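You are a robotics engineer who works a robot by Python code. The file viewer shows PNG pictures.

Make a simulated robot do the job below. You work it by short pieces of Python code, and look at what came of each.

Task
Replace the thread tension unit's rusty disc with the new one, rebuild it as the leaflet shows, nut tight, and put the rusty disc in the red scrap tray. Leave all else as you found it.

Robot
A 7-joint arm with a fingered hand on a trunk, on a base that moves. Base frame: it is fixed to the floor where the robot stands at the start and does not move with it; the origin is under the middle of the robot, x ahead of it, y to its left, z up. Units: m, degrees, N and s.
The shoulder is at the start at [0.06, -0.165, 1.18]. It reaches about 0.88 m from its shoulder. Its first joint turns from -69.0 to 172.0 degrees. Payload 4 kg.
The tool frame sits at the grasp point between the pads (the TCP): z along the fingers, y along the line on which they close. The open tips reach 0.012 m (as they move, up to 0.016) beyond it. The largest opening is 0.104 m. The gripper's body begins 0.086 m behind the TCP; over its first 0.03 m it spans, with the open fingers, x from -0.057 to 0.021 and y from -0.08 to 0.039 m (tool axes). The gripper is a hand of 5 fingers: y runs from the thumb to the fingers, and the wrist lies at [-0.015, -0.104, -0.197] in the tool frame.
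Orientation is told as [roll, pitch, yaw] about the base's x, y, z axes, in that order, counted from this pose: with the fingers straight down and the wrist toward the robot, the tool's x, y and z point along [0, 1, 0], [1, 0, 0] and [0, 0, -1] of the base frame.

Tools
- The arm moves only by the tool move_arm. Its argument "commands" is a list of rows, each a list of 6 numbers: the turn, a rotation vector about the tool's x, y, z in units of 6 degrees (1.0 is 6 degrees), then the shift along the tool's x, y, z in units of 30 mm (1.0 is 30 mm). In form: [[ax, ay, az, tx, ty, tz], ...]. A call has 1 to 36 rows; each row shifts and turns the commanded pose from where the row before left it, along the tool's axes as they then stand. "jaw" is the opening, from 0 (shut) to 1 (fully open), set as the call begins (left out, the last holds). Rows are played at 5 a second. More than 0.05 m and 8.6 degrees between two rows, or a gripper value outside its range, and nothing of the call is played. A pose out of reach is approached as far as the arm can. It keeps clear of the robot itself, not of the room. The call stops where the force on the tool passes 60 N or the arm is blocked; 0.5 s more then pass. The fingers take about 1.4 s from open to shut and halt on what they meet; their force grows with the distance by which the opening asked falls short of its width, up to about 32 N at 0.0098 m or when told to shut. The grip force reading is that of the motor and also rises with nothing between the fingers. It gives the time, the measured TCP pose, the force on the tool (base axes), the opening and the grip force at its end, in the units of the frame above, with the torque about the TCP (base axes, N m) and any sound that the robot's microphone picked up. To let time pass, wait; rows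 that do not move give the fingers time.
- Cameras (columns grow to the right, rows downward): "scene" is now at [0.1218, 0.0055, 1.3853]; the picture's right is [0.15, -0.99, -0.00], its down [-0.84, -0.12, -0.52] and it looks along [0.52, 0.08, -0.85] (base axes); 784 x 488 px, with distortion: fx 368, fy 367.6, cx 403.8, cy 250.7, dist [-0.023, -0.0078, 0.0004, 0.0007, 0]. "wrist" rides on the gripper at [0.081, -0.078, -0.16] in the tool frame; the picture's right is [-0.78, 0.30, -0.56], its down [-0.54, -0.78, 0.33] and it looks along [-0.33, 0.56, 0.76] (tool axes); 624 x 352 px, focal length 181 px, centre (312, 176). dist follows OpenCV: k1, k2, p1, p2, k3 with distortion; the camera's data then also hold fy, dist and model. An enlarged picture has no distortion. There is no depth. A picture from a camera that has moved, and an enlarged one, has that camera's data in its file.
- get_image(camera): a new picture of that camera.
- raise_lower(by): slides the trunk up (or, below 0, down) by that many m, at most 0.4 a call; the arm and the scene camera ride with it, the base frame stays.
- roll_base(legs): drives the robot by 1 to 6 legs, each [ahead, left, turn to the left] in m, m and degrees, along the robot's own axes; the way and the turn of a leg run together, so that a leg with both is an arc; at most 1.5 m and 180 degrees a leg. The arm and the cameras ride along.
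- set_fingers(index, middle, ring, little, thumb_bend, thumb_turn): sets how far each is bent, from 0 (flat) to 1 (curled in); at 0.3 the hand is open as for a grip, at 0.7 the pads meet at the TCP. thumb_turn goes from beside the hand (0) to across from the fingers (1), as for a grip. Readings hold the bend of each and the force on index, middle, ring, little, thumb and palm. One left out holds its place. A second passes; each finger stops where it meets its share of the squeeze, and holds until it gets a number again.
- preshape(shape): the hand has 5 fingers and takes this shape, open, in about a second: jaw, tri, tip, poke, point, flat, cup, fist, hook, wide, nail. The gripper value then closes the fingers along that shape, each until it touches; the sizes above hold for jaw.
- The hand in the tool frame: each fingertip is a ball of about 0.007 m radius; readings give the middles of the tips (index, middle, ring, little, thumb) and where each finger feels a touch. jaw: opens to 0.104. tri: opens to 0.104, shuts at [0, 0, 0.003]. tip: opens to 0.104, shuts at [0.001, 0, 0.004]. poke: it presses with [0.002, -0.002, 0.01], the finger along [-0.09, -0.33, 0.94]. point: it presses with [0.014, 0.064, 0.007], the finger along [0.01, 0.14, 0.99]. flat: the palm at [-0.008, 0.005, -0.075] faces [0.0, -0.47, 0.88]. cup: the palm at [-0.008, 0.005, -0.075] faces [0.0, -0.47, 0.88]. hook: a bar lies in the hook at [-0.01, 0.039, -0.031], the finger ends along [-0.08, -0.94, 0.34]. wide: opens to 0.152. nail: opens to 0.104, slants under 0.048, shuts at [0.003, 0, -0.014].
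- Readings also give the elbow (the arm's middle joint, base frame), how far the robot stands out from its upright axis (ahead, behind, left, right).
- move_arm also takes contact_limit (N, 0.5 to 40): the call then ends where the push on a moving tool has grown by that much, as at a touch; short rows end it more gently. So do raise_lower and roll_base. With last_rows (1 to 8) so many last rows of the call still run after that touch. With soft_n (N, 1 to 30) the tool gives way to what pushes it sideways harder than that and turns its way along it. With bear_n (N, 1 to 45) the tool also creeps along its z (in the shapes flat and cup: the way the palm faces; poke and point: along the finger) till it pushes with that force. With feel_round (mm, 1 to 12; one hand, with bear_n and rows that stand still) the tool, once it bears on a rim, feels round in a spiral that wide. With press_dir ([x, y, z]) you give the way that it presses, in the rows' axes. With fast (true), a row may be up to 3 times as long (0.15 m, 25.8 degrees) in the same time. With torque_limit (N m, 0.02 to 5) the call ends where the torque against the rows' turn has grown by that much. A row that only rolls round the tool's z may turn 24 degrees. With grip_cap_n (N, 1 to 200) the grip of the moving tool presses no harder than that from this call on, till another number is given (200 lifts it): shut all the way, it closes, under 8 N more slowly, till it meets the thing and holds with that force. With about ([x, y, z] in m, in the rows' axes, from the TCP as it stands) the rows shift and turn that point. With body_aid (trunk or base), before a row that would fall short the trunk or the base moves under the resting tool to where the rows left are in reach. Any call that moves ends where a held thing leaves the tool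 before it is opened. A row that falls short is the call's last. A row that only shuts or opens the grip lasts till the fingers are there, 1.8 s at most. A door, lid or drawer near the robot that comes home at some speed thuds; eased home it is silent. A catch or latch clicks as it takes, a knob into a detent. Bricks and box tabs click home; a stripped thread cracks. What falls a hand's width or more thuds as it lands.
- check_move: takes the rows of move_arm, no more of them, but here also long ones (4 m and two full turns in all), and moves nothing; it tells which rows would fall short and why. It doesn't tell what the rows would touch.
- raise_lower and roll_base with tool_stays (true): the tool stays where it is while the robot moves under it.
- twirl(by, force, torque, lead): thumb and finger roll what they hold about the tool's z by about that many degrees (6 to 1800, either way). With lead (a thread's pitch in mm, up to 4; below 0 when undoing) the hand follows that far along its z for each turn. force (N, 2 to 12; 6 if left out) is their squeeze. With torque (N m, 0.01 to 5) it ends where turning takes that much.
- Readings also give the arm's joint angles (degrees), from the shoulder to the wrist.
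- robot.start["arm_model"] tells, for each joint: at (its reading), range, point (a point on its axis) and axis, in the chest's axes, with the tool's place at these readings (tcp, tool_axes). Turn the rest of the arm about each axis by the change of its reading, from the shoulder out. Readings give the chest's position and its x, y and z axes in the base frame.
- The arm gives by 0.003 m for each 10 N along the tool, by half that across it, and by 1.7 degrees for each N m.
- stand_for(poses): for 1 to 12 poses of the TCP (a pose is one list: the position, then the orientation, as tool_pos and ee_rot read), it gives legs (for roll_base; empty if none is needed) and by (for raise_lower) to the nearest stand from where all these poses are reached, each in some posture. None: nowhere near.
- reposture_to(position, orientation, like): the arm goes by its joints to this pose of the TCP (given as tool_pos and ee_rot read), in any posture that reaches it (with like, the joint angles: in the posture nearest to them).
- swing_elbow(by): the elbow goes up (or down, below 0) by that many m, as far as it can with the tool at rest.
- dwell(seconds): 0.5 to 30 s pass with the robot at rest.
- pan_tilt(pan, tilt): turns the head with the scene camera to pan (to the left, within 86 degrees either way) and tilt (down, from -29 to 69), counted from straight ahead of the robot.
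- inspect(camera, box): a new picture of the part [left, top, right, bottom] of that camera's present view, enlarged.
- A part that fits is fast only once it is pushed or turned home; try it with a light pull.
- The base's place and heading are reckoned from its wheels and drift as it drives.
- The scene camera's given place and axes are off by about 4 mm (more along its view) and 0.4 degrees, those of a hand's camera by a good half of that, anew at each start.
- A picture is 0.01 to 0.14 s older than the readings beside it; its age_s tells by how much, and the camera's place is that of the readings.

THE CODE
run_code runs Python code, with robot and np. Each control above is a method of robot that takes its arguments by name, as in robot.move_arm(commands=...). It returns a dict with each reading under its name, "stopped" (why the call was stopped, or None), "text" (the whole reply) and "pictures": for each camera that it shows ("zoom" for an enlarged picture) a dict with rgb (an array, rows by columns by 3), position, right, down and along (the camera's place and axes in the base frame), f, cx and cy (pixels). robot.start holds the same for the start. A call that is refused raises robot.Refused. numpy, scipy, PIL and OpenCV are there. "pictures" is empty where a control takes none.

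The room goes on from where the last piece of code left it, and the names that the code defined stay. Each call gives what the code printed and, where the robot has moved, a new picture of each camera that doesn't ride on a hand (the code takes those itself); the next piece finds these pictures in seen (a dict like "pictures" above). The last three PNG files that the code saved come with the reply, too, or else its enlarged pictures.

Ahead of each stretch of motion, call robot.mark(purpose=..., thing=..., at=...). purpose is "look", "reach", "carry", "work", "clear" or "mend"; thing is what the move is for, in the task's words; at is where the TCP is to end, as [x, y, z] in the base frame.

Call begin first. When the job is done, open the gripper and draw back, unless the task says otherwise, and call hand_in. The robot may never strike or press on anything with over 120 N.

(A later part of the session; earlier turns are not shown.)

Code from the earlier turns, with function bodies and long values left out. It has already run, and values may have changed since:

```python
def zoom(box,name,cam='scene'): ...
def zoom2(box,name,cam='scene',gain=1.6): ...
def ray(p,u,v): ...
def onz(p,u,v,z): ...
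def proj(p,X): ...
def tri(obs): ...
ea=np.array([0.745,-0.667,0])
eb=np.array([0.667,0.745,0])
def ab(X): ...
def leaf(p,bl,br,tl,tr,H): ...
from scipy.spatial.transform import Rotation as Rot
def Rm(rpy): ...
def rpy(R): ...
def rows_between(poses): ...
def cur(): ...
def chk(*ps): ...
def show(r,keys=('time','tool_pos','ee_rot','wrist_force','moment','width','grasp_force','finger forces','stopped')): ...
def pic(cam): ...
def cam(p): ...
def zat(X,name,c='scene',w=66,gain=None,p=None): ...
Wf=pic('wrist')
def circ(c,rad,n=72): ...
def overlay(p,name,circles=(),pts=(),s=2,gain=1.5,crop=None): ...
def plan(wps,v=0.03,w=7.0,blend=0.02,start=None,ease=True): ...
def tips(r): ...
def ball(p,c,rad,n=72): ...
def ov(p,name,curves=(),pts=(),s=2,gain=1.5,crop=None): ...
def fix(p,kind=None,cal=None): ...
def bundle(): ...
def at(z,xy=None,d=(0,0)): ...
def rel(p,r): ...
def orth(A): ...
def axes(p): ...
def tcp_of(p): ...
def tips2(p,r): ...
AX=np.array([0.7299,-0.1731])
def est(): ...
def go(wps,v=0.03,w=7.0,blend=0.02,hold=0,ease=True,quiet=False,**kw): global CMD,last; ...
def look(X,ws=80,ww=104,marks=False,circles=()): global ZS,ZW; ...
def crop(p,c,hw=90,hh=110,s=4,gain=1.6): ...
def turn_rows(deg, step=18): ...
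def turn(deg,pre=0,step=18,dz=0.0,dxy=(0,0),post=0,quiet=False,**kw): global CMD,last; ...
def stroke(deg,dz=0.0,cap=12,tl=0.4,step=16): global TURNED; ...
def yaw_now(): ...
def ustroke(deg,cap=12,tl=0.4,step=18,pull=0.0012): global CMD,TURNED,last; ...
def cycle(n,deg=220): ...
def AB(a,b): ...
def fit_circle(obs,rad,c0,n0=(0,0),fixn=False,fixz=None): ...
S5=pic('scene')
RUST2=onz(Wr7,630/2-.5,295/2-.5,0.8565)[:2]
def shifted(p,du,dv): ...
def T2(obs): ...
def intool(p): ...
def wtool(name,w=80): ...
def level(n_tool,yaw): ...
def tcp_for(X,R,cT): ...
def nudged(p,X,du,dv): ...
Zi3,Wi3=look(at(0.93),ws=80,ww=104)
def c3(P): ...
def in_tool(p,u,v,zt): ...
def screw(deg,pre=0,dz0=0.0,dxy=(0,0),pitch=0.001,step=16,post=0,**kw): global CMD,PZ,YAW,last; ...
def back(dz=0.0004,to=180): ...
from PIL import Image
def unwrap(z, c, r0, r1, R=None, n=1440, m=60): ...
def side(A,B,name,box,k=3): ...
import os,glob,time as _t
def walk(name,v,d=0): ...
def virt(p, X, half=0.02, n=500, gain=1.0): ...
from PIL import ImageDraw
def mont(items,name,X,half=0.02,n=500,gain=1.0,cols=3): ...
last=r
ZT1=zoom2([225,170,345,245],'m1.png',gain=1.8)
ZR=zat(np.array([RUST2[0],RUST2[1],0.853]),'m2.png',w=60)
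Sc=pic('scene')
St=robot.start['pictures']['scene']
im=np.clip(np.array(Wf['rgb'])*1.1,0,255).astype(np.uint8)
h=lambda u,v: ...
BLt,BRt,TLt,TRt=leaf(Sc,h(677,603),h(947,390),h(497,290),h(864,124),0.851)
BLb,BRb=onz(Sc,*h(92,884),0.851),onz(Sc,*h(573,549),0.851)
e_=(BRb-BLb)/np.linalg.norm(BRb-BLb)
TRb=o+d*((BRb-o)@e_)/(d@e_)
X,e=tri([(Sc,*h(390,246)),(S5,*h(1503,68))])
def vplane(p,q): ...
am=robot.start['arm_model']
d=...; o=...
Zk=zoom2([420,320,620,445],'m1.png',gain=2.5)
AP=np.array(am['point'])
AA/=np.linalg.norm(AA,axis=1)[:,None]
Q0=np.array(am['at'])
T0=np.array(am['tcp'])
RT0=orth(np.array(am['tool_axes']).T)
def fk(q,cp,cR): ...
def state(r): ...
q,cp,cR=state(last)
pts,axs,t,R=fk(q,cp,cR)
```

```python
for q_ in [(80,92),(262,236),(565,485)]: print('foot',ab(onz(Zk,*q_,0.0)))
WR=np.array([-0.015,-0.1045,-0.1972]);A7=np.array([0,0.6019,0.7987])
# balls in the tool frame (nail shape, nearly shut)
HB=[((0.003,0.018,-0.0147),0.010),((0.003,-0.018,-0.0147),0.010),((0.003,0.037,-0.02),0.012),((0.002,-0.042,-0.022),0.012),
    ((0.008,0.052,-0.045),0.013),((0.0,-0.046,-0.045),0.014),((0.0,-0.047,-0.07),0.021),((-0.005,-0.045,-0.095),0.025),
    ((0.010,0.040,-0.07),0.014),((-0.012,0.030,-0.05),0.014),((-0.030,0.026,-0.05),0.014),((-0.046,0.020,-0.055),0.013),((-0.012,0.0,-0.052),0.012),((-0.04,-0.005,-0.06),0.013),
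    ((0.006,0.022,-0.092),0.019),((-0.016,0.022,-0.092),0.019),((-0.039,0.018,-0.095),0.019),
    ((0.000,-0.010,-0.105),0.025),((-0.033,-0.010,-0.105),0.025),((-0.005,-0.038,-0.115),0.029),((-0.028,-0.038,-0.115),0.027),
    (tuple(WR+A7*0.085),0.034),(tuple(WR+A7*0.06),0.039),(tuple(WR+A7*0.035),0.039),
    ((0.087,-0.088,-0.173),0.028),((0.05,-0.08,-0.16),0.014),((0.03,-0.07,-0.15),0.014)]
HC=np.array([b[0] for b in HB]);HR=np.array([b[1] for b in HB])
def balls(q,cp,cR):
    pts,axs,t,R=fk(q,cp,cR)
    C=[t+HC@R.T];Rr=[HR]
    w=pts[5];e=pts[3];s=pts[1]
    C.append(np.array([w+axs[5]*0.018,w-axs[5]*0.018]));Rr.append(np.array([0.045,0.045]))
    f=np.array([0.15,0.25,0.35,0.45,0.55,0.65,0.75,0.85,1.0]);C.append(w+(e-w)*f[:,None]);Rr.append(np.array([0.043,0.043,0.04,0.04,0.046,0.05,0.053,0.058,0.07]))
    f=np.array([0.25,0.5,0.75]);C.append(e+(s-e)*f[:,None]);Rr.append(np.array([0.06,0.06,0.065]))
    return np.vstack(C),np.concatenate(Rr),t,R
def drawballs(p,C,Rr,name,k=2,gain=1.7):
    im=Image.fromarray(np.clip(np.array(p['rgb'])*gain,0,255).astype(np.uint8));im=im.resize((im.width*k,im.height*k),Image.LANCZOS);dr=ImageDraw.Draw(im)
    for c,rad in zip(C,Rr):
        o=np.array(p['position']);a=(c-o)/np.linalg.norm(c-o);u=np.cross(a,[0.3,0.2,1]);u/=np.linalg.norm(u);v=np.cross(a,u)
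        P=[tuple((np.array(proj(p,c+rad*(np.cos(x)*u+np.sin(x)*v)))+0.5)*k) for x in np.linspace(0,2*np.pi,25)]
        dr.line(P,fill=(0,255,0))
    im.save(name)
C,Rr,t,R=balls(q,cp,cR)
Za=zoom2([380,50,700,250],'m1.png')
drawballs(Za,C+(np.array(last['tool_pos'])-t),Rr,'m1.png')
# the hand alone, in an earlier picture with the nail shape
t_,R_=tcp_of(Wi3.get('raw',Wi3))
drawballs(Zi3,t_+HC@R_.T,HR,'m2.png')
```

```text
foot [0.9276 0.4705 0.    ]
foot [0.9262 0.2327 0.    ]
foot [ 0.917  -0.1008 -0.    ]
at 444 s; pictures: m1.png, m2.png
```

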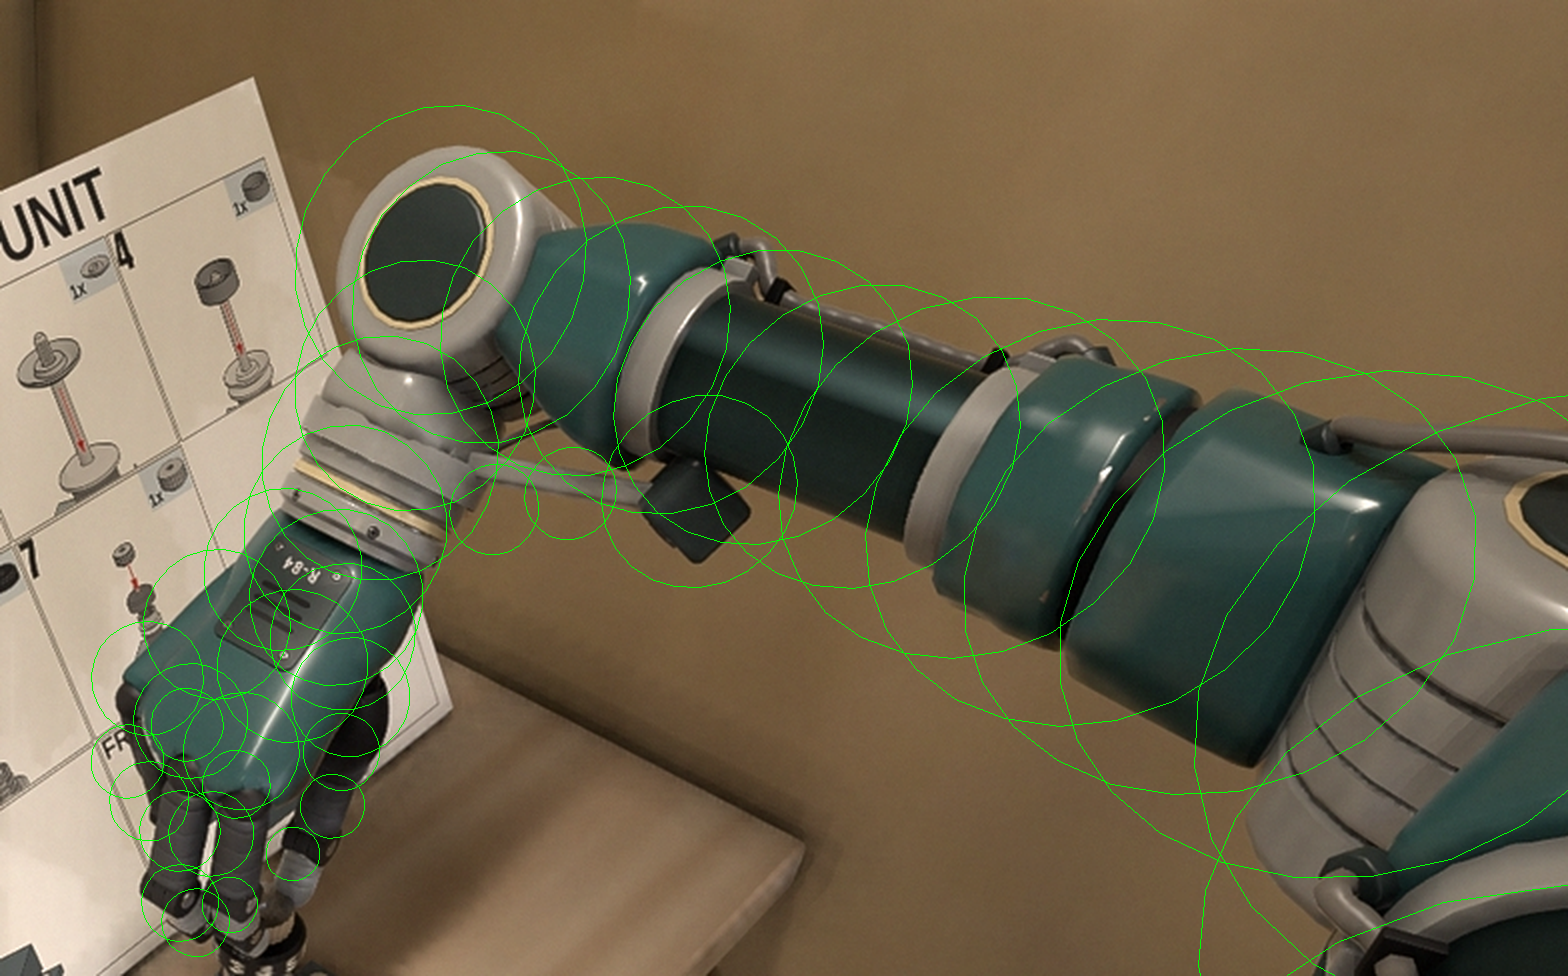

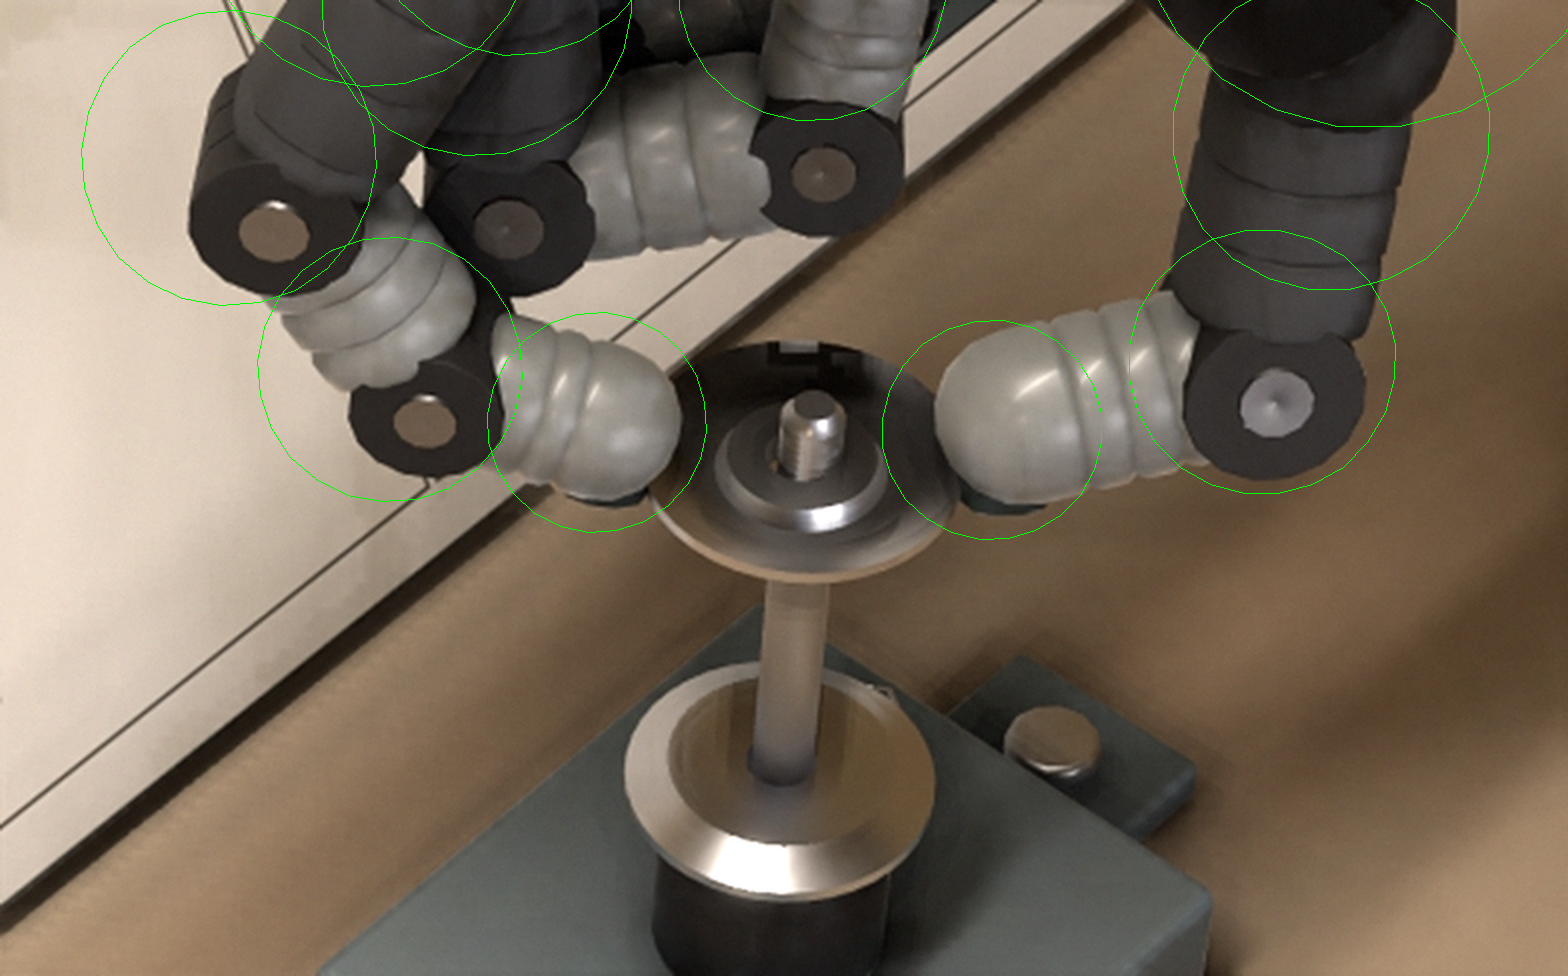

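```python
from scipy.optimize import minimize
MAB=np.array([[ea[0],ea[1],0],[eb[0],eb[1],0],[0,0,1.]])
def sd_poly(P,V):
    V=np.array(V);E=np.roll(V,-1,0)-V
    d=P[:,None,:]-V[None];t=np.clip((d*E).sum(2)/(E*E).sum(1),0,1)
    dist=np.linalg.norm(d-t[...,None]*E,axis=2).min(1)
    cr=E[None,:,0]*d[...,1]-E[None,:,1]*d[...,0]
    ins=(cr<0).all(1)|(cr>0).all(1)
    return np.where(ins,-dist,dist)
def sd_prism(Q,V,a0,a1):
    d2=sd_poly(Q[:,1:],V);da=np.maximum(a0-Q[:,0],Q[:,0]-a1)
    return np.hypot(np.maximum(d2,0),np.maximum(da,0))+np.minimum(np.maximum(d2,da),0)
PT=[(0.423,0.85),(0.572,1.118),(0.586,1.112),(0.618,0.85)];PB=[(0.55,0.85),(0.69,1.118),(0.705,1.112),(0.745,0.85)]
BW=0.745
def clear(C,Rr):
    Q=C@MAB.T
    return np.stack([sd_prism(Q,PT,0.48,0.90),sd_prism(Q,PB,0.03,0.465),BW-Q[:,1],0.935-Q[:,0]],1)-Rr[:,None]
RNG=np.array(am['range']);DT=np.array([0.001,-0.001,-0.009])
def chest(a,b,hd,z): return np.r_[AB(a,b)+0.003*np.array([np.cos(np.radians(hd-80)),np.sin(np.radians(hd-80))]),z],Rot.from_euler('z',hd,degrees=True).as_matrix()
DZ=np.linspace(0,0.27,10)
def evalx(x,verbose=False):
    q=x[:7];cp_,cR_=chest(x[7]/100,x[8]/100,x[9],x[10]/100)
    C,Rr,t,R=balls(q,cp_,cR_)
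    D=ab(t+R@DT)
    cl=clear((C[None]+DZ[:,None,None]*np.array([0,0,1.])).reshape(-1,3),np.tile(Rr,len(DZ))).reshape(len(DZ),len(Rr),4)
    sm=-0.004*np.log(np.exp(-cl/0.004).sum())
    low=(C[:,2]-Rr).min()
    tilt=np.degrees(np.arccos(-R[2,2]))
    pen=(max(0,abs(D[0]-0.545)-0.008)*300)**2+(max(0,abs(D[1]-0.685)-0.006)*300)**2+((D[2]-0.885)*300)**2+(max(0,0.872-low)*300)**2
    pen+=(np.maximum(0,np.maximum(RNG[:,0]+14-q,q-RNG[:,1]+14))**2).sum()*0.01+max(0,25-q[3])**2*0.01+max(0,tilt-30)**2*0.01
    pen+=0.00003*(x[9]-27.5)**2+0.0005*(x[7]-20.5)**2+0.0001*(x[10]-119)**2
    if verbose:
        i=np.unravel_index(np.argmin(cl),cl.shape)
        print('q',np.round(q),'base a,b,hd,z',np.round(x[7:],1),'disc',np.round(D,3),'rpy',np.round(rpy(R),1),'tilt',round(tilt),'min',np.round(cl.min((0,1)),3),i,'low',round(low,3),'cost',round(-sm*100+pen,2))
    return -sm*100+pen
rs=np.random.RandomState(0);res=[]
t_=_t.time()
bnds=[tuple(r_) for r_ in RNG]+[(0,60),(-5,0),(20,140),(105,140)]
for k in range(14):
    x0=np.r_[rs.uniform(60,120),rs.uniform(30,90),rs.uniform(-120,-60),rs.uniform(40,80),rs.uniform(40,140),rs.uniform(-80,-30),rs.uniform(-150,150),rs.uniform(20,45),0,rs.uniform(60,110),rs.uniform(120,138)]
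    s=minimize(evalx,x0,method='SLSQP',bounds=bnds,options=dict(maxiter=250));res.append((s.fun,s.x))
    if _t.time()-t_>80: break
res.sort(key=lambda z:z[0])
for f_,x in res: evalx(x,True)
```

```text
q [  75.   74. -121.   56.  150.  -53. -153.] base a,b,hd,z [ 39.3   0.   88.2 132.2] disc [0.545 0.691 0.886] rpy [ -20.9   17.1 -175.7] tilt 27 min [0.004 0.021 0.01  0.205] (np.int64(0), np.int64(30), np.int64(0)) low 0.872 cost 0.8
q [  61.   77. -107.   54.  150.  -53. -156.] base a,b,hd,z [ 38.7  -0.   91.3 133.7] disc [0.545 0.691 0.886] rpy [ -21.3   17.  -175.6] tilt 27 min [0.004 0.021 0.009 0.215] (np.int64(0), np.int64(30), np.int64(0)) low 0.872 cost 0.81
q [  56.   77. -102.   53.  150.  -53. -157.] base a,b,hd,z [ 38.8  -0.   91.9 134.3] disc [0.544 0.691 0.886] rpy [ -21.5   17.  -175.5] tilt 27 min [0.004 0.021 0.009 0.217] (np.int64(0), np.int64(30), np.int64(0)) low 0.872 cost 0.81
q [  -7.   90.  -39.   62.  150.  -53. -154.] base a,b,hd,z [ 39.6  -0.   99.2 129.7] disc [0.545 0.691 0.886] rpy [ -20.9   17.1 -175.7] tilt 27 min [0.004 0.021 0.01  0.207] (np.int64(0), np.int64(30), np.int64(0)) low 0.872 cost 0.84
q [  47.   87. -133.   61.  150.  -12.   51.] base a,b,hd,z [ 31.5  -0.  109.6 140. ] disc [0.553 0.679 0.886] rpy [ 5.1 19.9  0.9] tilt 21 min [-0.009 -0.005  0.001  0.297] (np.int64(0), np.int64(29), np.int64(0)) low 0.871 cost 1.76
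q [  47.   87. -123.   63.  149.   -7.  -32.] base a,b,hd,z [ 31.3   0.  105.4 140. ] disc [0.537 0.679 0.885] rpy [-11.   17.4  71.4] tilt 20 min [-0.011  0.016 -0.004  0.337] (np.int64(0), np.int64(29), np.int64(0)) low 0.872 cost 1.96
q [  65.   79. -133.   60.  130.  -12.  -17.] base a,b,hd,z [ 29.5   0.   95.2 140. ] disc [0.538 0.679 0.885] rpy [-9.6 17.5 71. ] tilt 20 min [-0.012  0.019 -0.005  0.324] (np.int64(0), np.int64(29), np.int64(0)) low 0.872 cost 1.98
q [  65.   90. -133.   66.  130.  -11.  -18.] base a,b,hd,z [ 30.9  -0.  103.6 137.6] disc [0.537 0.679 0.885] rpy [-9.9 17.5 72.6] tilt 20 min [-0.012  0.016 -0.004  0.323] (np.int64(0), np.int64(29), np.int64(0)) low 0.872 cost 2.0
q [  69.   84. -133.   64.  119.  -14.   -7.] base a,b,hd,z [ 30.2   0.   97.2 138.3] disc [0.538 0.679 0.885] rpy [-9.2 17.6 70.3] tilt 20 min [-0.013  0.018 -0.005  0.31 ] (np.int64(0), np.int64(29), np.int64(0)) low 0.872 cost 2.02
q [-17. 101. -88.  71. 145. -11. 125.] base a,b,hd,z [ 19.8  -0.  114.1 128.5] disc [0.548 0.691 0.885] rpy [ 21.3  13.9 -55.1] tilt 25 min [-0.009 -0.01  -0.003  0.317] (np.int64(0), np.int64(23), np.int64(1)) low 0.875 cost 2.12
q [  66.   69. -133.   50.  110.  -29.   70.] base a,b,hd,z [ 23.    0.   85.8 140. ] disc [0.545 0.68  0.885] rpy [-0.5 18.1 -0.6] tilt 18 min [-0.011 -0.015 -0.008  0.312] (np.int64(0), np.int64(24), np.int64(1)) low 0.872 cost 2.17
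q [  53.   60. -133.   29.  111.  -30.  126.] base a,b,hd,z [  9.5  -1.1  81.2 140. ] disc [0.548 0.691 0.885] rpy [ 21.2  10.3 -50.9] tilt 23 min [-0.012 -0.013 -0.003  0.317] (np.int64(0), np.int64(23), np.int64(1)) low 0.877 cost 2.22
q [  94.   56. -124.   64.  108.  -79. -159.] base a,b,hd,z [ 39.5   0.   76.4 122.6] disc [0.553 0.679 0.887] rpy [   4.6   22.4 -119. ] tilt 23 min [-0.006 -0.008 -0.005  0.212] (np.int64(0), np.int64(28), np.int64(1)) low 0.87 cost 2.46
q [ 44.  76.  24.  28.  -5. -90.  -0.] base a,b,hd,z [  5.9  -1.3  92.5 105. ] disc [0.553 0.691 0.886] rpy [-27.2  16.6   6.8] tilt 32 min [ 0.02  -0.045 -0.034  0.328] (np.int64(0), np.int64(28), np.int64(1)) low 0.871 cost 5.22
at 444 s; pictures: none, as the robot has not moved
```

```python
HB[21]=(tuple(WR+A7*0.085),0.031);HB[22]=(tuple(WR+A7*0.06),0.033);HB[23]=(tuple(WR+A7*0.035),0.033);HB[24]=((0.087,-0.085,-0.168),0.021)
HB[25]=((0.06,-0.078,-0.16),0.009);HB[26]=((0.035,-0.075,-0.155),0.009)
HC=np.array([b[0] for b in HB]);HR=np.array([b[1] for b in HB])
FF=np.array([0.10,0.17,0.24,0.31,0.38,0.45,0.52,0.6,0.68,0.76,0.86,1.0]);FR=np.array([0.034,0.033,0.031,0.029,0.029,0.029,0.032,0.035,0.037,0.039,0.044,0.058])
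def balls(q,cp,cR):
    pts,axs,t,R=fk(q,cp,cR)
    w=pts[5];e=pts[3];s=pts[1];f=np.array([0.25,0.5,0.75])
    C=[t+HC@R.T,np.array([w+axs[5]*0.015,w-axs[5]*0.015]),w+(e-w)*FF[:,None],e+(s-e)*f[:,None]]
    return np.vstack(C),np.r_[HR,0.038,0.038,FR,0.055,0.055,0.06],t,R
C,Rr,t,R=balls(q,cp,cR);drawballs(Za,C+(np.array(last['tool_pos'])-t),Rr,'m1.png')
ZREL=0.885
def evalx(x,verbose=False):
    q=x[:7];cp_,cR_=chest(x[7]/100,x[8]/100,x[9],x[10]/100)
    C,Rr,t,R=balls(q,cp_,cR_)
    D=ab(t+R@DT)
    sh=np.outer(DZ,[0,0,1.])+np.outer(DZ/0.27,np.r_[AB(x[11]/100,x[12]/100),0])
    cl=clear((C[None]+sh[:,None,:]).reshape(-1,3),np.tile(Rr,len(DZ))).reshape(len(DZ),len(Rr),4)
    sm=-0.003*np.log(np.exp(-cl/0.003).sum())
    low=(C[:,2]-Rr).min()
    tilt=np.degrees(np.arccos(-R[2,2]))
    pen=(max(0,abs(D[0]-0.544)-0.008)*300)**2+(max(0,abs(D[1]-0.684)-0.006)*300)**2+((D[2]-ZREL)*300)**2+(max(0,0.872-low)*300)**2
    pen+=(np.maximum(0,np.maximum(RNG[:,0]+20-q,q-RNG[:,1]+20))**2).sum()*0.01+max(0,35-q[3])**2*0.01+max(0,tilt-30)**2*0.01
    pen+=0.00003*(x[9]-27.5)**2+0.0005*(x[7]-20.5)**2+0.0001*(x[10]-119)**2+0.003*(x[11]**2+x[12]**2)
    if verbose:
        i=np.unravel_index(np.argmin(cl),cl.shape)
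        print('q',np.round(q),'base',np.round(x[7:],1),'disc',np.round(D,3),'rpy',np.round(rpy(R),1),'tilt',round(tilt),'min',np.round(cl.min((0,1)),3),[int(k) for k in i],'cost',round(-sm*100+pen,2))
    return -sm*100+pen
bn2=bnds+[(-15,15),(-10,10)]
seeds=[res[0][1],res[2][1],res[5][1],res[6][1],res[4][1]]
out={}
for ZREL in (0.885,0.90):
    print('release z',ZREL)
    for k,x0 in enumerate(seeds):
        s=minimize(evalx,np.r_[x0,0,0],method='SLSQP',bounds=bn2,options=dict(maxiter=200));evalx(s.x,True);out[ZREL,k]=s.x
```

```text
release z 0.885
q [  77.   65. -119.   48.  144.  -61. -147.] base [ 34.    0.   79.9 130.5   0.5  -1.3] disc [0.551 0.69  0.885] rpy [ -15.7   17.2 -178.8] tilt 23 min [0.01  0.023 0.011 0.242] [0, 24, 0] cost -0.15
q [  75.   62. -118.   46.  144.  -61. -147.] base [ 34.1   0.   78.4 131.3   0.5  -1.3] disc [0.55  0.69  0.885] rpy [ -15.7   17.2 -178.8] tilt 23 min [0.01  0.023 0.011 0.242] [0, 24, 0] cost -0.15
q [  49.   85. -122.   61.  144.  -10.  -23.] base [ 29.8   0.  102.5 140.    0.   -3.7] disc [0.536 0.678 0.885] rpy [-8.8 17.5 66.1] tilt 20 min [-0.002  0.016 -0.003  0.345] [0, 16, 2] cost 0.98
q [  55.   83. -127.   60.  144.  -11.  -24.] base [ 29.1   0.  100.3 140.    0.   -3.8] disc [0.536 0.678 0.885] rpy [-8.4 17.5 66.4] tilt 19 min [-0.002  0.016 -0.003  0.344] [0, 16, 2] cost 0.98
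q [  40.   88. -124.   60.  144.  -14.   56.] base [ 29.6   0.  108.8 139.1   1.3  -2.8] disc [0.552 0.681 0.886] rpy [ 4.4 19.7 -1.5] tilt 20 min [0.001 0.003 0.002 0.286] [0, 29, 0] cost 0.7
release z 0.9
q [  82.   52. -122.   40.  139.  -67. -147.] base [ 27.8  -0.   67.8 129.1   1.3  -1.1] disc [0.552 0.69  0.9  ] rpy [ -12.5   21.7 -177.1] tilt 25 min [0.011 0.017 0.014 0.246] [0, 8, 0] cost -0.43
q [  74.   62. -110.   41.  132.  -68. -148.] base [ 26.4   0.   74.3 130.2   1.3  -1.1] disc [0.552 0.69  0.9  ] rpy [ -12.5   21.7 -177.2] tilt 25 min [0.011 0.017 0.014 0.246] [0, 8, 0] cost -0.41
q [  49.   86. -121.   60.  141.  -11.  -32.] base [ 24.7   0.   99.7 140.    0.3  -3.8] disc [0.54  0.678 0.9  ] rpy [-14.3  18.4  71.3] tilt 23 min [ 0.     0.015 -0.002  0.352] [0, 16, 2] cost 0.76
q [  59.   83. -127.   58.  137.  -13.  -30.] base [ 23.9  -0.   95.5 140.    0.3  -3.8] disc [0.539 0.678 0.9  ] rpy [-13.1  18.   71.6] tilt 22 min [-0.     0.014 -0.002  0.349] [0, 16, 2] cost 0.76
q [  49.   86. -124.   57.  144.  -20.   45.] base [ 28.    0.  101.  140.    0.2  -3.6] disc [0.552 0.678 0.9  ] rpy [ 7.  23.7  3.4] tilt 25 min [0.006 0.014 0.006 0.291] [0, 29, 0] cost 0.14
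at 444 s; pictures: m1.png
```

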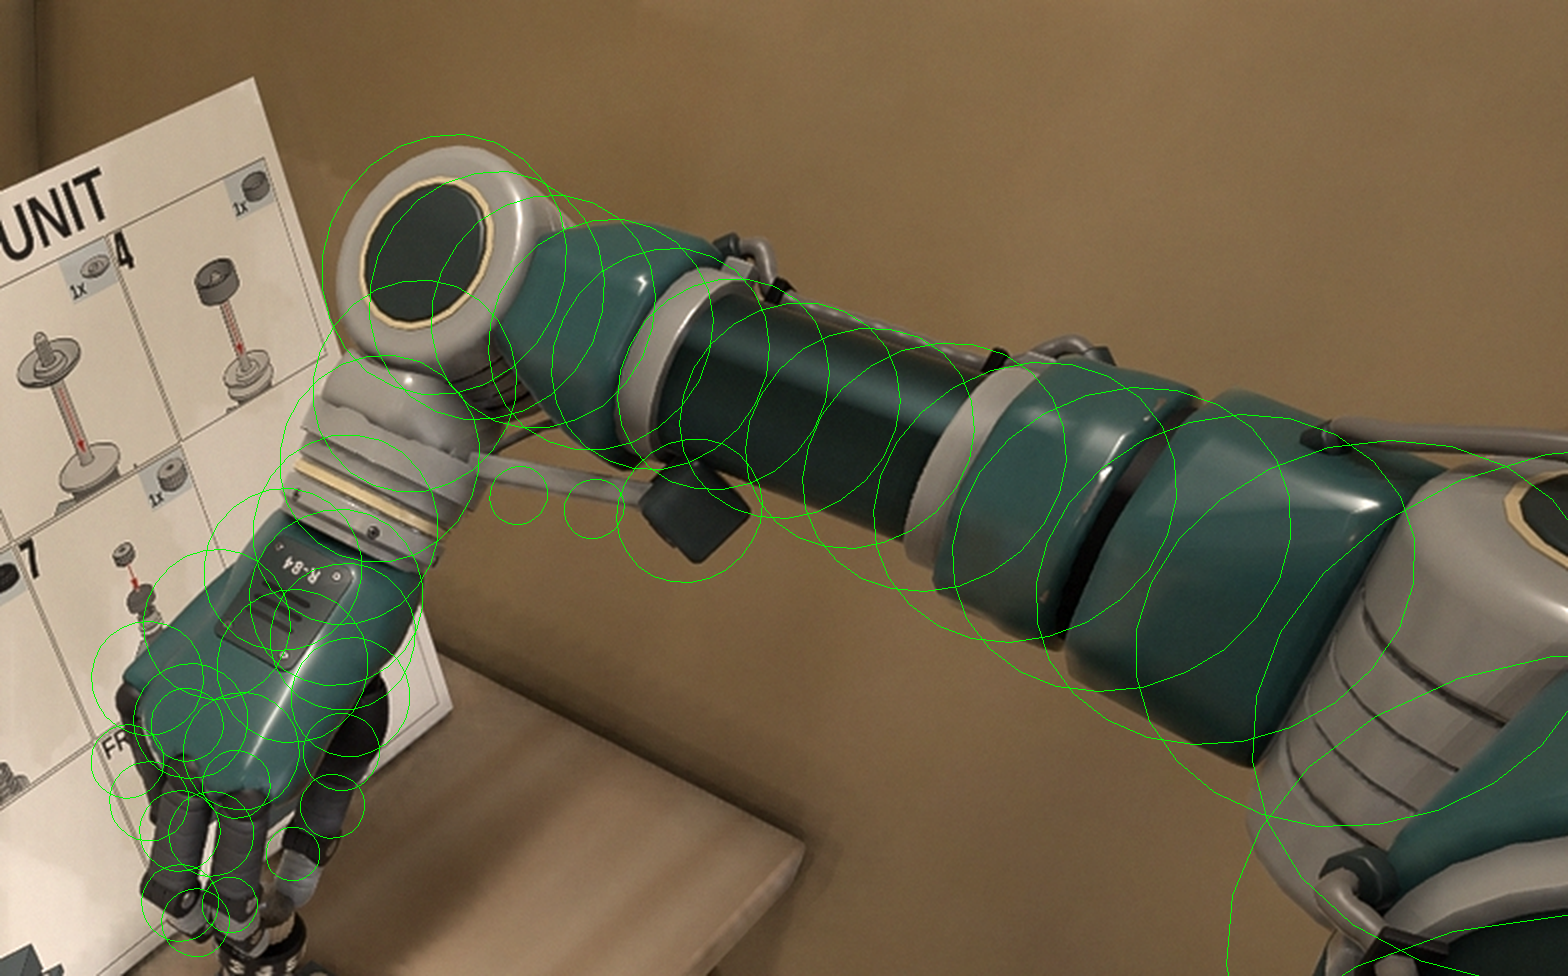

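```python
SS=np.linspace(0,1,13)
def evaly(x,verbose=False):
    q=x[:7];cp_,cR_=chest(x[7]/100,x[8]/100,x[9],x[10]/100)
    C,Rr,t,R=balls(q,cp_,cR_)
    D=ab(t+R@DT)
    v=np.r_[AB(x[11]/100,x[12]/100),x[13]/100];L=np.linalg.norm(v);v=v/L*0.30
    n=len(HC)+2+8
    cl=clear((C[None,:n]+(SS[:,None]*v)[:,None,:]).reshape(-1,3),np.tile(Rr[:n],len(SS))).reshape(len(SS),n,4)
    c0=clear(C[n:],Rr[n:])
    sm=-0.003*np.log(np.exp(-cl/0.003).sum()+np.exp(-c0/0.003).sum())
    low=(C[:,2]-Rr).min()
    tilt=np.degrees(np.arccos(-R[2,2]))
    pen=(max(0,abs(D[0]-0.544)-0.010)*300)**2+(max(0,abs(D[1]-0.684)-0.008)*300)**2+((D[2]-ZREL)*300)**2+(max(0,0.872-low)*300)**2
    pen+=(np.maximum(0,np.maximum(RNG[:,0]+20-q,q-RNG[:,1]+20))**2).sum()*0.01+max(0,30-q[3])**2*0.01+max(0,tilt-70)**2*0.01
    pen+=0.00003*(x[9]-27.5)**2+0.0005*(x[7]-20.5)**2+0.0001*(x[10]-119)**2+0.001*(L*100-30)**2
    if verbose:
        i=np.unravel_index(np.argmin(cl),cl.shape)
        print('q',np.round(q),'base',np.round(x[7:11],1),'dir',np.round(ab(v),2),'disc',np.round(D,3),'rpy',np.round(rpy(R),1),'tilt',round(tilt),'min',np.round(cl.min((0,1)),3),[int(k) for k in i],'cost',round(-sm*100+pen,2))
    return -sm*100+pen
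ZREL=0.89
bn3=[tuple(r_) for r_ in RNG]+[(-20,60),(-15,0),(10,140),(100,140),(-30,15),(-30,10),(3,30)]
res2=[];t_=_t.time()
for k in range(40):
    x0=np.r_[rs.uniform(50,110),rs.uniform(20,80),rs.uniform(-110,-20),rs.uniform(30,60),rs.uniform(-40,140),rs.uniform(-70,-5),rs.uniform(-150,150),rs.uniform(0,35),0,rs.uniform(40,90),rs.uniform(110,138),rs.uniform(-20,0),rs.uniform(-15,0),rs.uniform(15,28)]
    s=minimize(evaly,x0,method='SLSQP',bounds=bn3,options=dict(maxiter=200));res2.append((s.fun,s.x))
    if _t.time()-t_>90: break
res2.sort(key=lambda z:z[0]);print(len(res2))
for f_,x in res2[:16]: evaly(x,True)
```

```text
38
q [  80.   63. -124.   44.  139.  -62. -148.] base [ 27.4  -0.   76.6 130.3] dir [ 0.05 -0.01  0.29] disc [0.554 0.692 0.89 ] rpy [ -10.9   24.  -176.3] tilt 26 min [0.011 0.015 0.014 0.21 ] [0, 8, 0] cost -0.37
q [  83.   67. -127.   47.  139.  -62. -148.] base [ 26.9  -0.   78.8 129.1] dir [ 0.06 -0.01  0.29] disc [0.554 0.692 0.89 ] rpy [ -10.6   24.2 -176.2] tilt 26 min [0.012 0.015 0.014 0.209] [0, 8, 0] cost -0.37
q [  60.   67.  -98.   39.  130.  -63. -150.] base [ 26.9  -0.   81.5 133.9] dir [ 0.06 -0.01  0.29] disc [0.554 0.692 0.89 ] rpy [ -10.6   24.3 -176.2] tilt 26 min [0.011 0.015 0.013 0.21 ] [0, 8, 0] cost -0.34
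q [  45.   71.  -80.   39.  126.  -64. -151.] base [ 26.9   0.   86.3 134.9] dir [ 0.06 -0.01  0.29] disc [0.554 0.692 0.89 ] rpy [ -10.7   24.2 -176.2] tilt 26 min [0.011 0.015 0.013 0.21 ] [0, 8, 0] cost -0.32
q [  43.   72.  -77.   40.  125.  -64. -150.] base [ 26.8  -0.   86.3 134.5] dir [ 0.05 -0.01  0.3 ] disc [0.554 0.692 0.89 ] rpy [ -10.6   24.2 -176.2] tilt 26 min [0.011 0.015 0.013 0.214] [0, 8, 0] cost -0.32
q [  36.   66.  -66.   34.  121.  -64. -151.] base [ 29.8  -0.   87.  138.3] dir [ 0.04 -0.01  0.3 ] disc [0.554 0.692 0.89 ] rpy [ -12.1   22.9 -176.7] tilt 26 min [0.011 0.018 0.013 0.22 ] [0, 24, 0] cost -0.28
q [  53.   76. -125.   45.  144.  -28.   34.] base [ 23.9   0.   92.1 140. ] dir [ 0.1  -0.06  0.28] disc [0.554 0.676 0.89 ] rpy [ 4.2 25.   6.5] tilt 25 min [0.005 0.01  0.004 0.189] [0, 24, 2] cost 0.25
q [ 21.  83. -64.  30. 119. -73. 153.] base [ 14.6  -0.   94.6 128.5] dir [-0.   -0.01  0.3 ] disc [0.554 0.692 0.89 ] rpy [   2.1   26.2 -117.8] tilt 26 min [0.005 0.012 0.007 0.283] [0, 16, 0] cost 0.35
q [  48.   72. -102.   47.  114.  -35.   49.] base [ 25.4  -0.   85.9 140. ] dir [ 0.1  -0.06  0.28] disc [0.554 0.676 0.89 ] rpy [ 3.5 25.3  7.5] tilt 26 min [0.002 0.008 0.003 0.197] [0, 30, 0] cost 0.36
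q [  73.   66.  -97.   63.   95.  -77. -153.] base [ 37.1  -0.   81.3 127.2] dir [ 0.04 -0.02  0.3 ] disc [0.554 0.692 0.891] rpy [   4.6   27.4 -127.4] tilt 28 min [0.004 0.007 0.004 0.252] [0, 4, 0] cost 0.65
q [  64.   79. -127.   59.  116.  -17.   -4.] base [ 26.7   0.   92.4 139.6] dir [ 0.03 -0.05  0.29] disc [0.534 0.676 0.89 ] rpy [-10.   19.1  65.5] tilt 22 min [-0.     0.016 -0.003  0.322] [0, 16, 2] cost 0.79
q [  50.   82. -115.   59.  121.  -16.   -9.] base [ 27.    0.   96.4 140. ] dir [ 0.01 -0.05  0.3 ] disc [0.537 0.676 0.89 ] rpy [-10.6  19.2  66.6] tilt 22 min [-0.     0.017 -0.003  0.342] [0, 16, 2] cost 0.79
q [ 11. 102. -81.  70. 144. -19. -25.] base [ 24.    0.  100.9 128.8] dir [ 0.01 -0.05  0.29] disc [0.548 0.676 0.89 ] rpy [-10.1  19.4  62.8] tilt 22 min [-0.001  0.014 -0.003  0.329] [0, 16, 2] cost 0.8
q [ 45.  61. -88.  30.  70. -43. 115.] base [  8.5  -1.7  77.4 138.4] dir [-0.03 -0.02  0.3 ] disc [0.548 0.685 0.89 ] rpy [ 15.    4.6 -41.4] tilt 16 min [-0.006 -0.007 -0.003  0.318] [0, 23, 1] cost 1.37
q [ 47.  43. -35.  30.  21. -62. 100.] base [  9.7  -3.4  64.3 132.9] dir [-0.03 -0.02  0.3 ] disc [0.548 0.683 0.89 ] rpy [ 14.1   4.  -41.2] tilt 15 min [-0.007 -0.008 -0.003  0.318] [0, 23, 1] cost 1.39
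q [  79.   77. -127.   41.   86.  -49.  107.] base [  9.5  -6.4  85.3 126.2] dir [-0.02 -0.02  0.3 ] disc [0.549 0.677 0.89 ] rpy [ 10.3   3.  -38.2] tilt 11 min [-0.006 -0.007 -0.004  0.318] [0, 23, 1] cost 1.41
at 444 s; pictures: none, as the robot has not moved
```

```python
rS=[(410,91),(490,118),(521,195),(500,265),(440,322),(370,335),(300,305),(268,235),(290,165),(345,110)]
cR2,_=fit_circle([(fix(ZR),[(2*u,2*v) for u,v in rS])],0.015,[RUST2[0],RUST2[1],0.8535],fixn=True,fixz=0.8535)
for nm,q_,z_ in [('bib corner',(530,768),0.86),('bib mid',(595,700),0.86),('bib end',(665,620),0.86),('tab',(600,820),0.853),('tab2',(580,800),0.853),('block corner',(598,873),0.87),('block corner2',(528,788),0.87)]:
    P=onz(Sc,*h(*q_),z_);d=P[:2]-cR2[:2];print(nm,np.round(P,3),'dist',round(np.linalg.norm(d),3),'dir',round(np.degrees(np.arctan2(d[1],d[0]))))
```

```text
centre [ 0.5004 -0.007   0.8535] normal [0. 0. 1.] tilt 0.0 az 43.2 rms 0.96
bib corner [0.491 0.089 0.86 ] dist 0.096 dir 96
bib mid [0.547 0.05  0.86 ] dist 0.074 dir 51
bib end [0.623 0.004 0.86 ] dist 0.123 dir 5
tab [0.455 0.03  0.853] dist 0.059 dir 140
tab2 [0.47  0.048 0.853] dist 0.063 dir 119
block corner [0.415 0.02  0.87 ] dist 0.09 dir 162
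block corner2 [0.472 0.083 0.87 ] dist 0.094 dir 108
at 444 s; pictures: none, as the robot has not moved
```

```python
robot.mark(purpose='clear',thing='knurled nut',at=[float(AX[0]),float(AX[1]),0.968])
r=robot.move_arm(commands=[[0.]*6]*2,jaw=0.042/0.104);last=r;show(r)
CMD=est()
Y1=[0,0,95]
RU=cR2[:2]
r=go([(at(0.966),[0,0,137.5])],v=0.014,ease=False,quiet=True)
robot.mark(purpose='reach',thing='rusty disc',at=[float(RU[0]),float(RU[1]),0.846])
r=go([(at(0.975,AX,(-0.05,0.03)),[0,0,128]),(at(0.93,RU,(0.025,-0.02)),[0,0,100]),(at(0.895,RU),Y1)],v=0.032,blend=0.035,quiet=True)
r=robot.preshape(shape='nail');last=r;show(r);print(r['fingertips'])
Su=zat(np.array([AX[0],AX[1],0.915]),'c.png',w=80)
zs,zw=look(np.array([RU[0],RU[1],0.853]),70,90,circles=[(np.array([RU[0],RU[1],0.8535]),0.015)])
```

```text
time: 445.6; tool_pos: [0.7285, -0.1707, 0.9415]; ee_rot: [-0.4, -0.2, 137.0]; wrist_force: [0.0, -0.2, 0.1]; moment: [0.02, 0.02, 0.02]; width: 0.0431; grasp_force: 0.0; finger forces: [0.0, 0.0, 0.0, 0.0, 0.0, 0.0]; stopped: None
time: 450.7; tool_pos: [0.4999, -0.0068, 0.8957]; ee_rot: [0.2, 0.2, 95.2]; wrist_force: [-0.1, 0.0, 0.4]; moment: [0.0, 0.01, 0.0]; width: 0.1037; grasp_force: 0.0; finger forces: [0.1, 0.0, 0.0, 0.0, 0.0, 0.0]; stopped: None
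[[0.0, 0.0581, 0.0016], [-0.0091, -0.0043, -0.0443], [-0.0253, -0.0067, -0.0557], [-0.0358, -0.0079, -0.0623], [-0.0003, -0.0591, 0.0019]]
cam tcp [ 0.4999 -0.0082  0.8957] [ 0.3116  0.1858 95.1248]
at 451 s; pictures: scene, c.png, a.png, b.png
```

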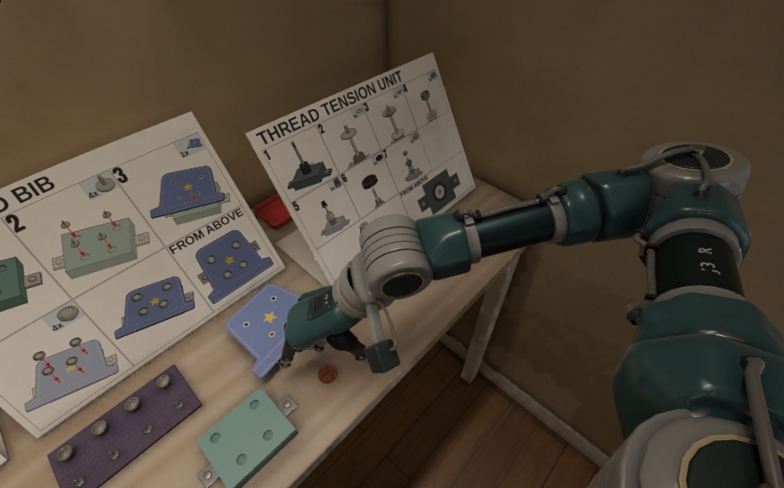

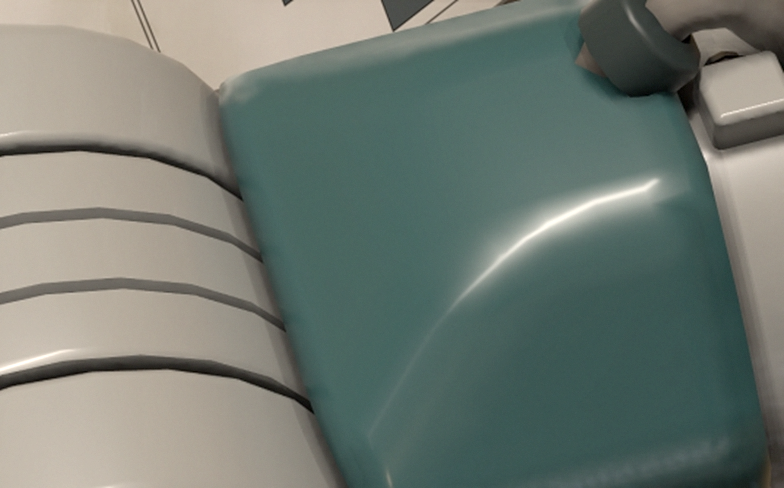

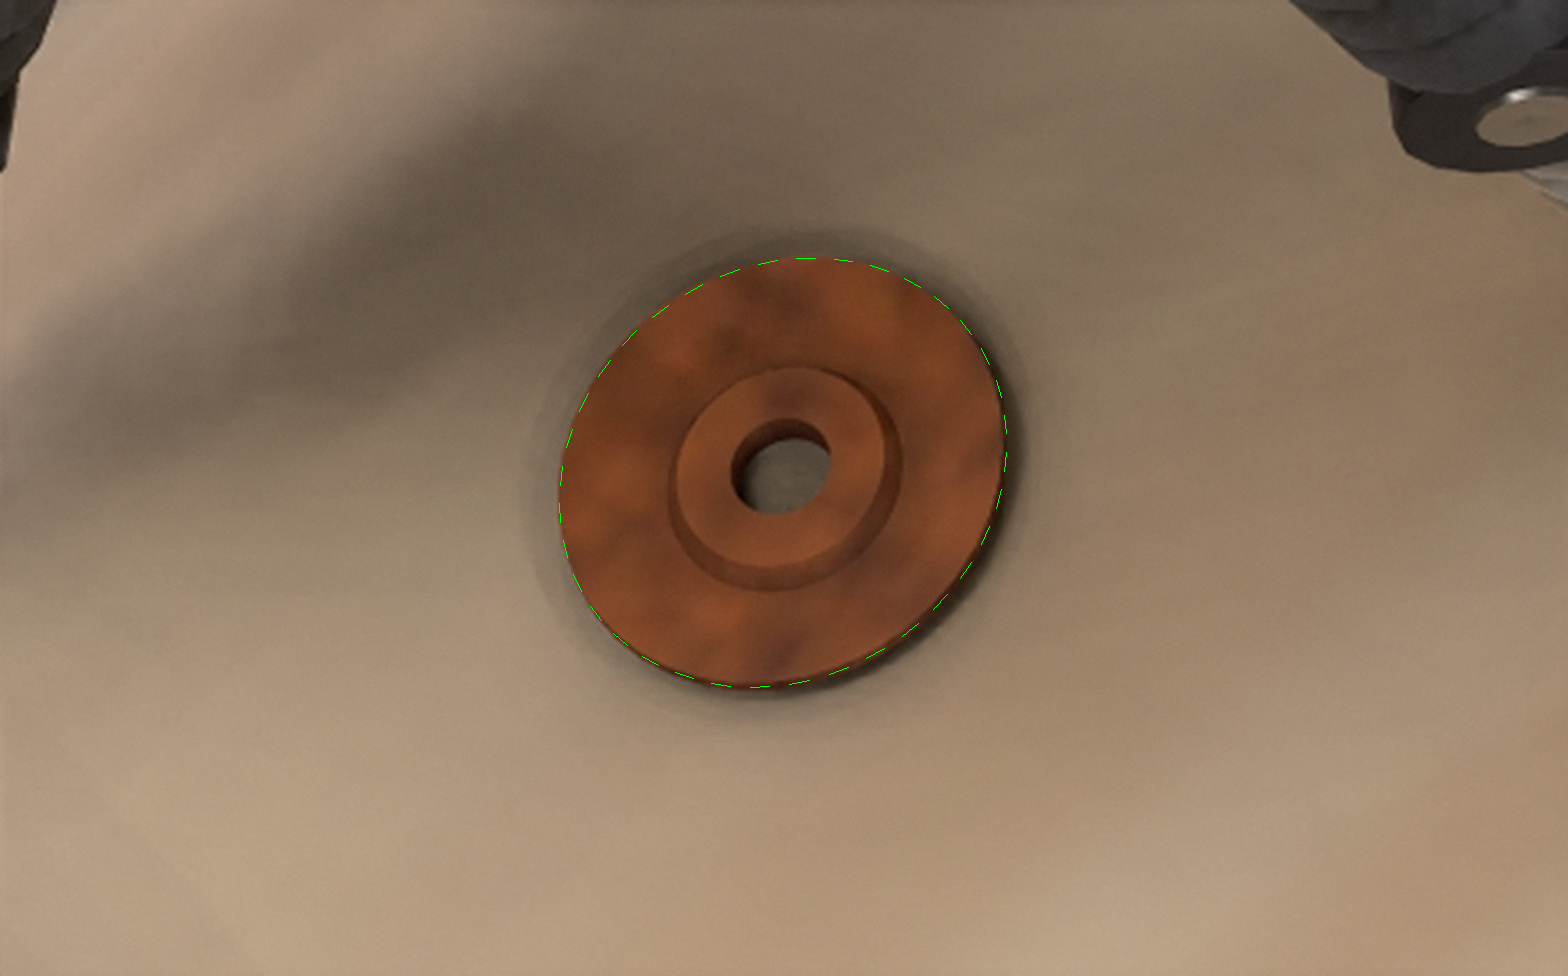

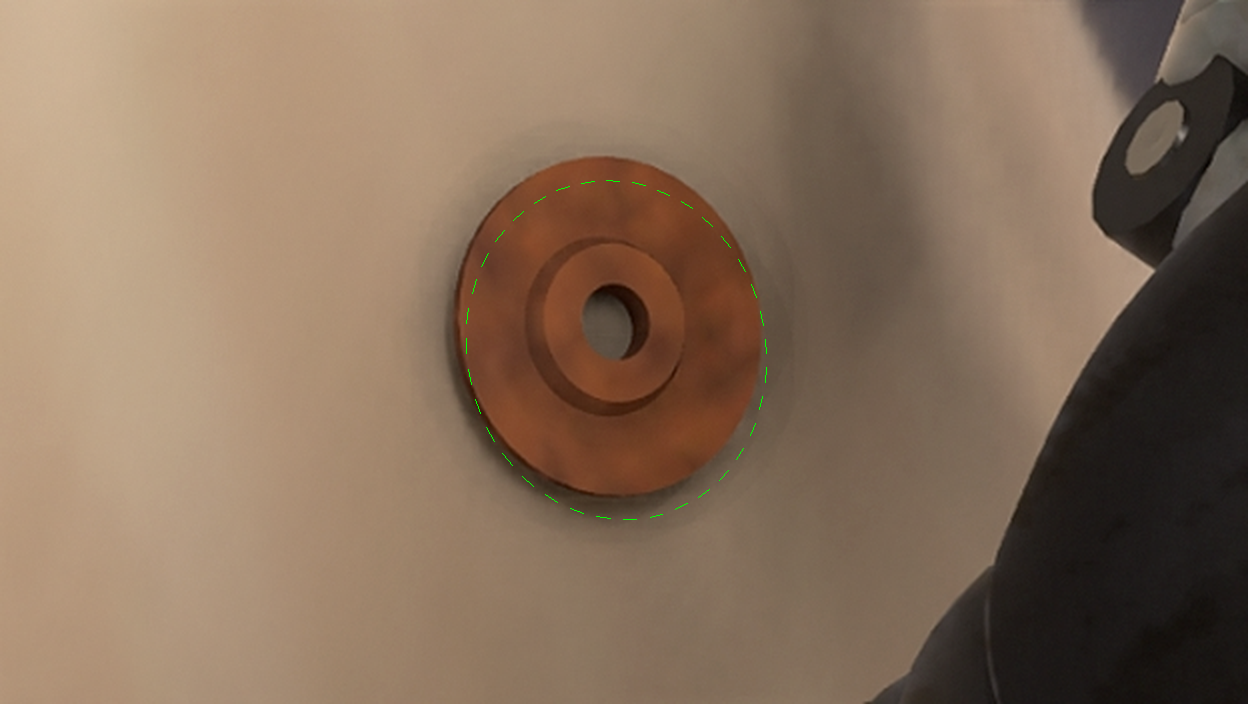

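```python
rW=[(605,156),(680,180),(740,245),(765,330),(750,415),(700,475),(625,496),(545,475),(485,415),(460,330),(475,235),(535,175)]
cw,_=fit_circle([(zw,rW)],0.015,[RU[0],RU[1],0.8535],fixn=True,fixz=0.8535)
t0,R0_=tcp_of(zw['raw']);print('disc-hand',cw[:2]-t0[:2])
RY=Rm(Y1)
tgt=CMD[0][:2]+(cw[:2]-t0[:2])*0.8-(RY@np.array([0.002,0,0]))[:2]
print(tgt)
r=go([(at(0.875,tgt),Y1),(at(0.851,tgt),Y1)],v=0.009,jaw=0.040/0.104,hold=1);print(r['fingertips'],r.get('touch'))
zs,zw=look(np.array([RU[0],RU[1],0.855]),70,90,marks=True)
```

```text
centre [ 0.499  -0.0055  0.8535] normal [-0. -0.  1.] tilt 0.0 az -145.3 rms 1.37
disc-hand [-0.0009  0.0027]
[ 0.5017 -0.0046]
time: 452.6; tool_pos: [0.5019, -0.0044, 0.8513]; ee_rot: [0.2, 0.2, 95.2]; wrist_force: [0.5, 0.2, -0.5]; moment: [0.01, -0.02, 0.0]; width: 0.0397; grasp_force: 0.0; finger forces: [0.0, 0.0, 0.0, 0.1, 0.0, 0.0]; stopped: None
   cam tcp [ 0.5015 -0.0058  0.8498]
[[0.0008, 0.0263, -0.0147], [-0.0085, -0.0043, -0.0473], [-0.0249, -0.0071, -0.0548], [-0.0358, -0.0087, -0.0605], [0.0006, -0.0278, -0.0149]] None
cam tcp [ 0.5015 -0.0058  0.8498] [ 0.3193  0.2104 95.131 ]
at 453 s; pictures: scene, a.png, b.png
```

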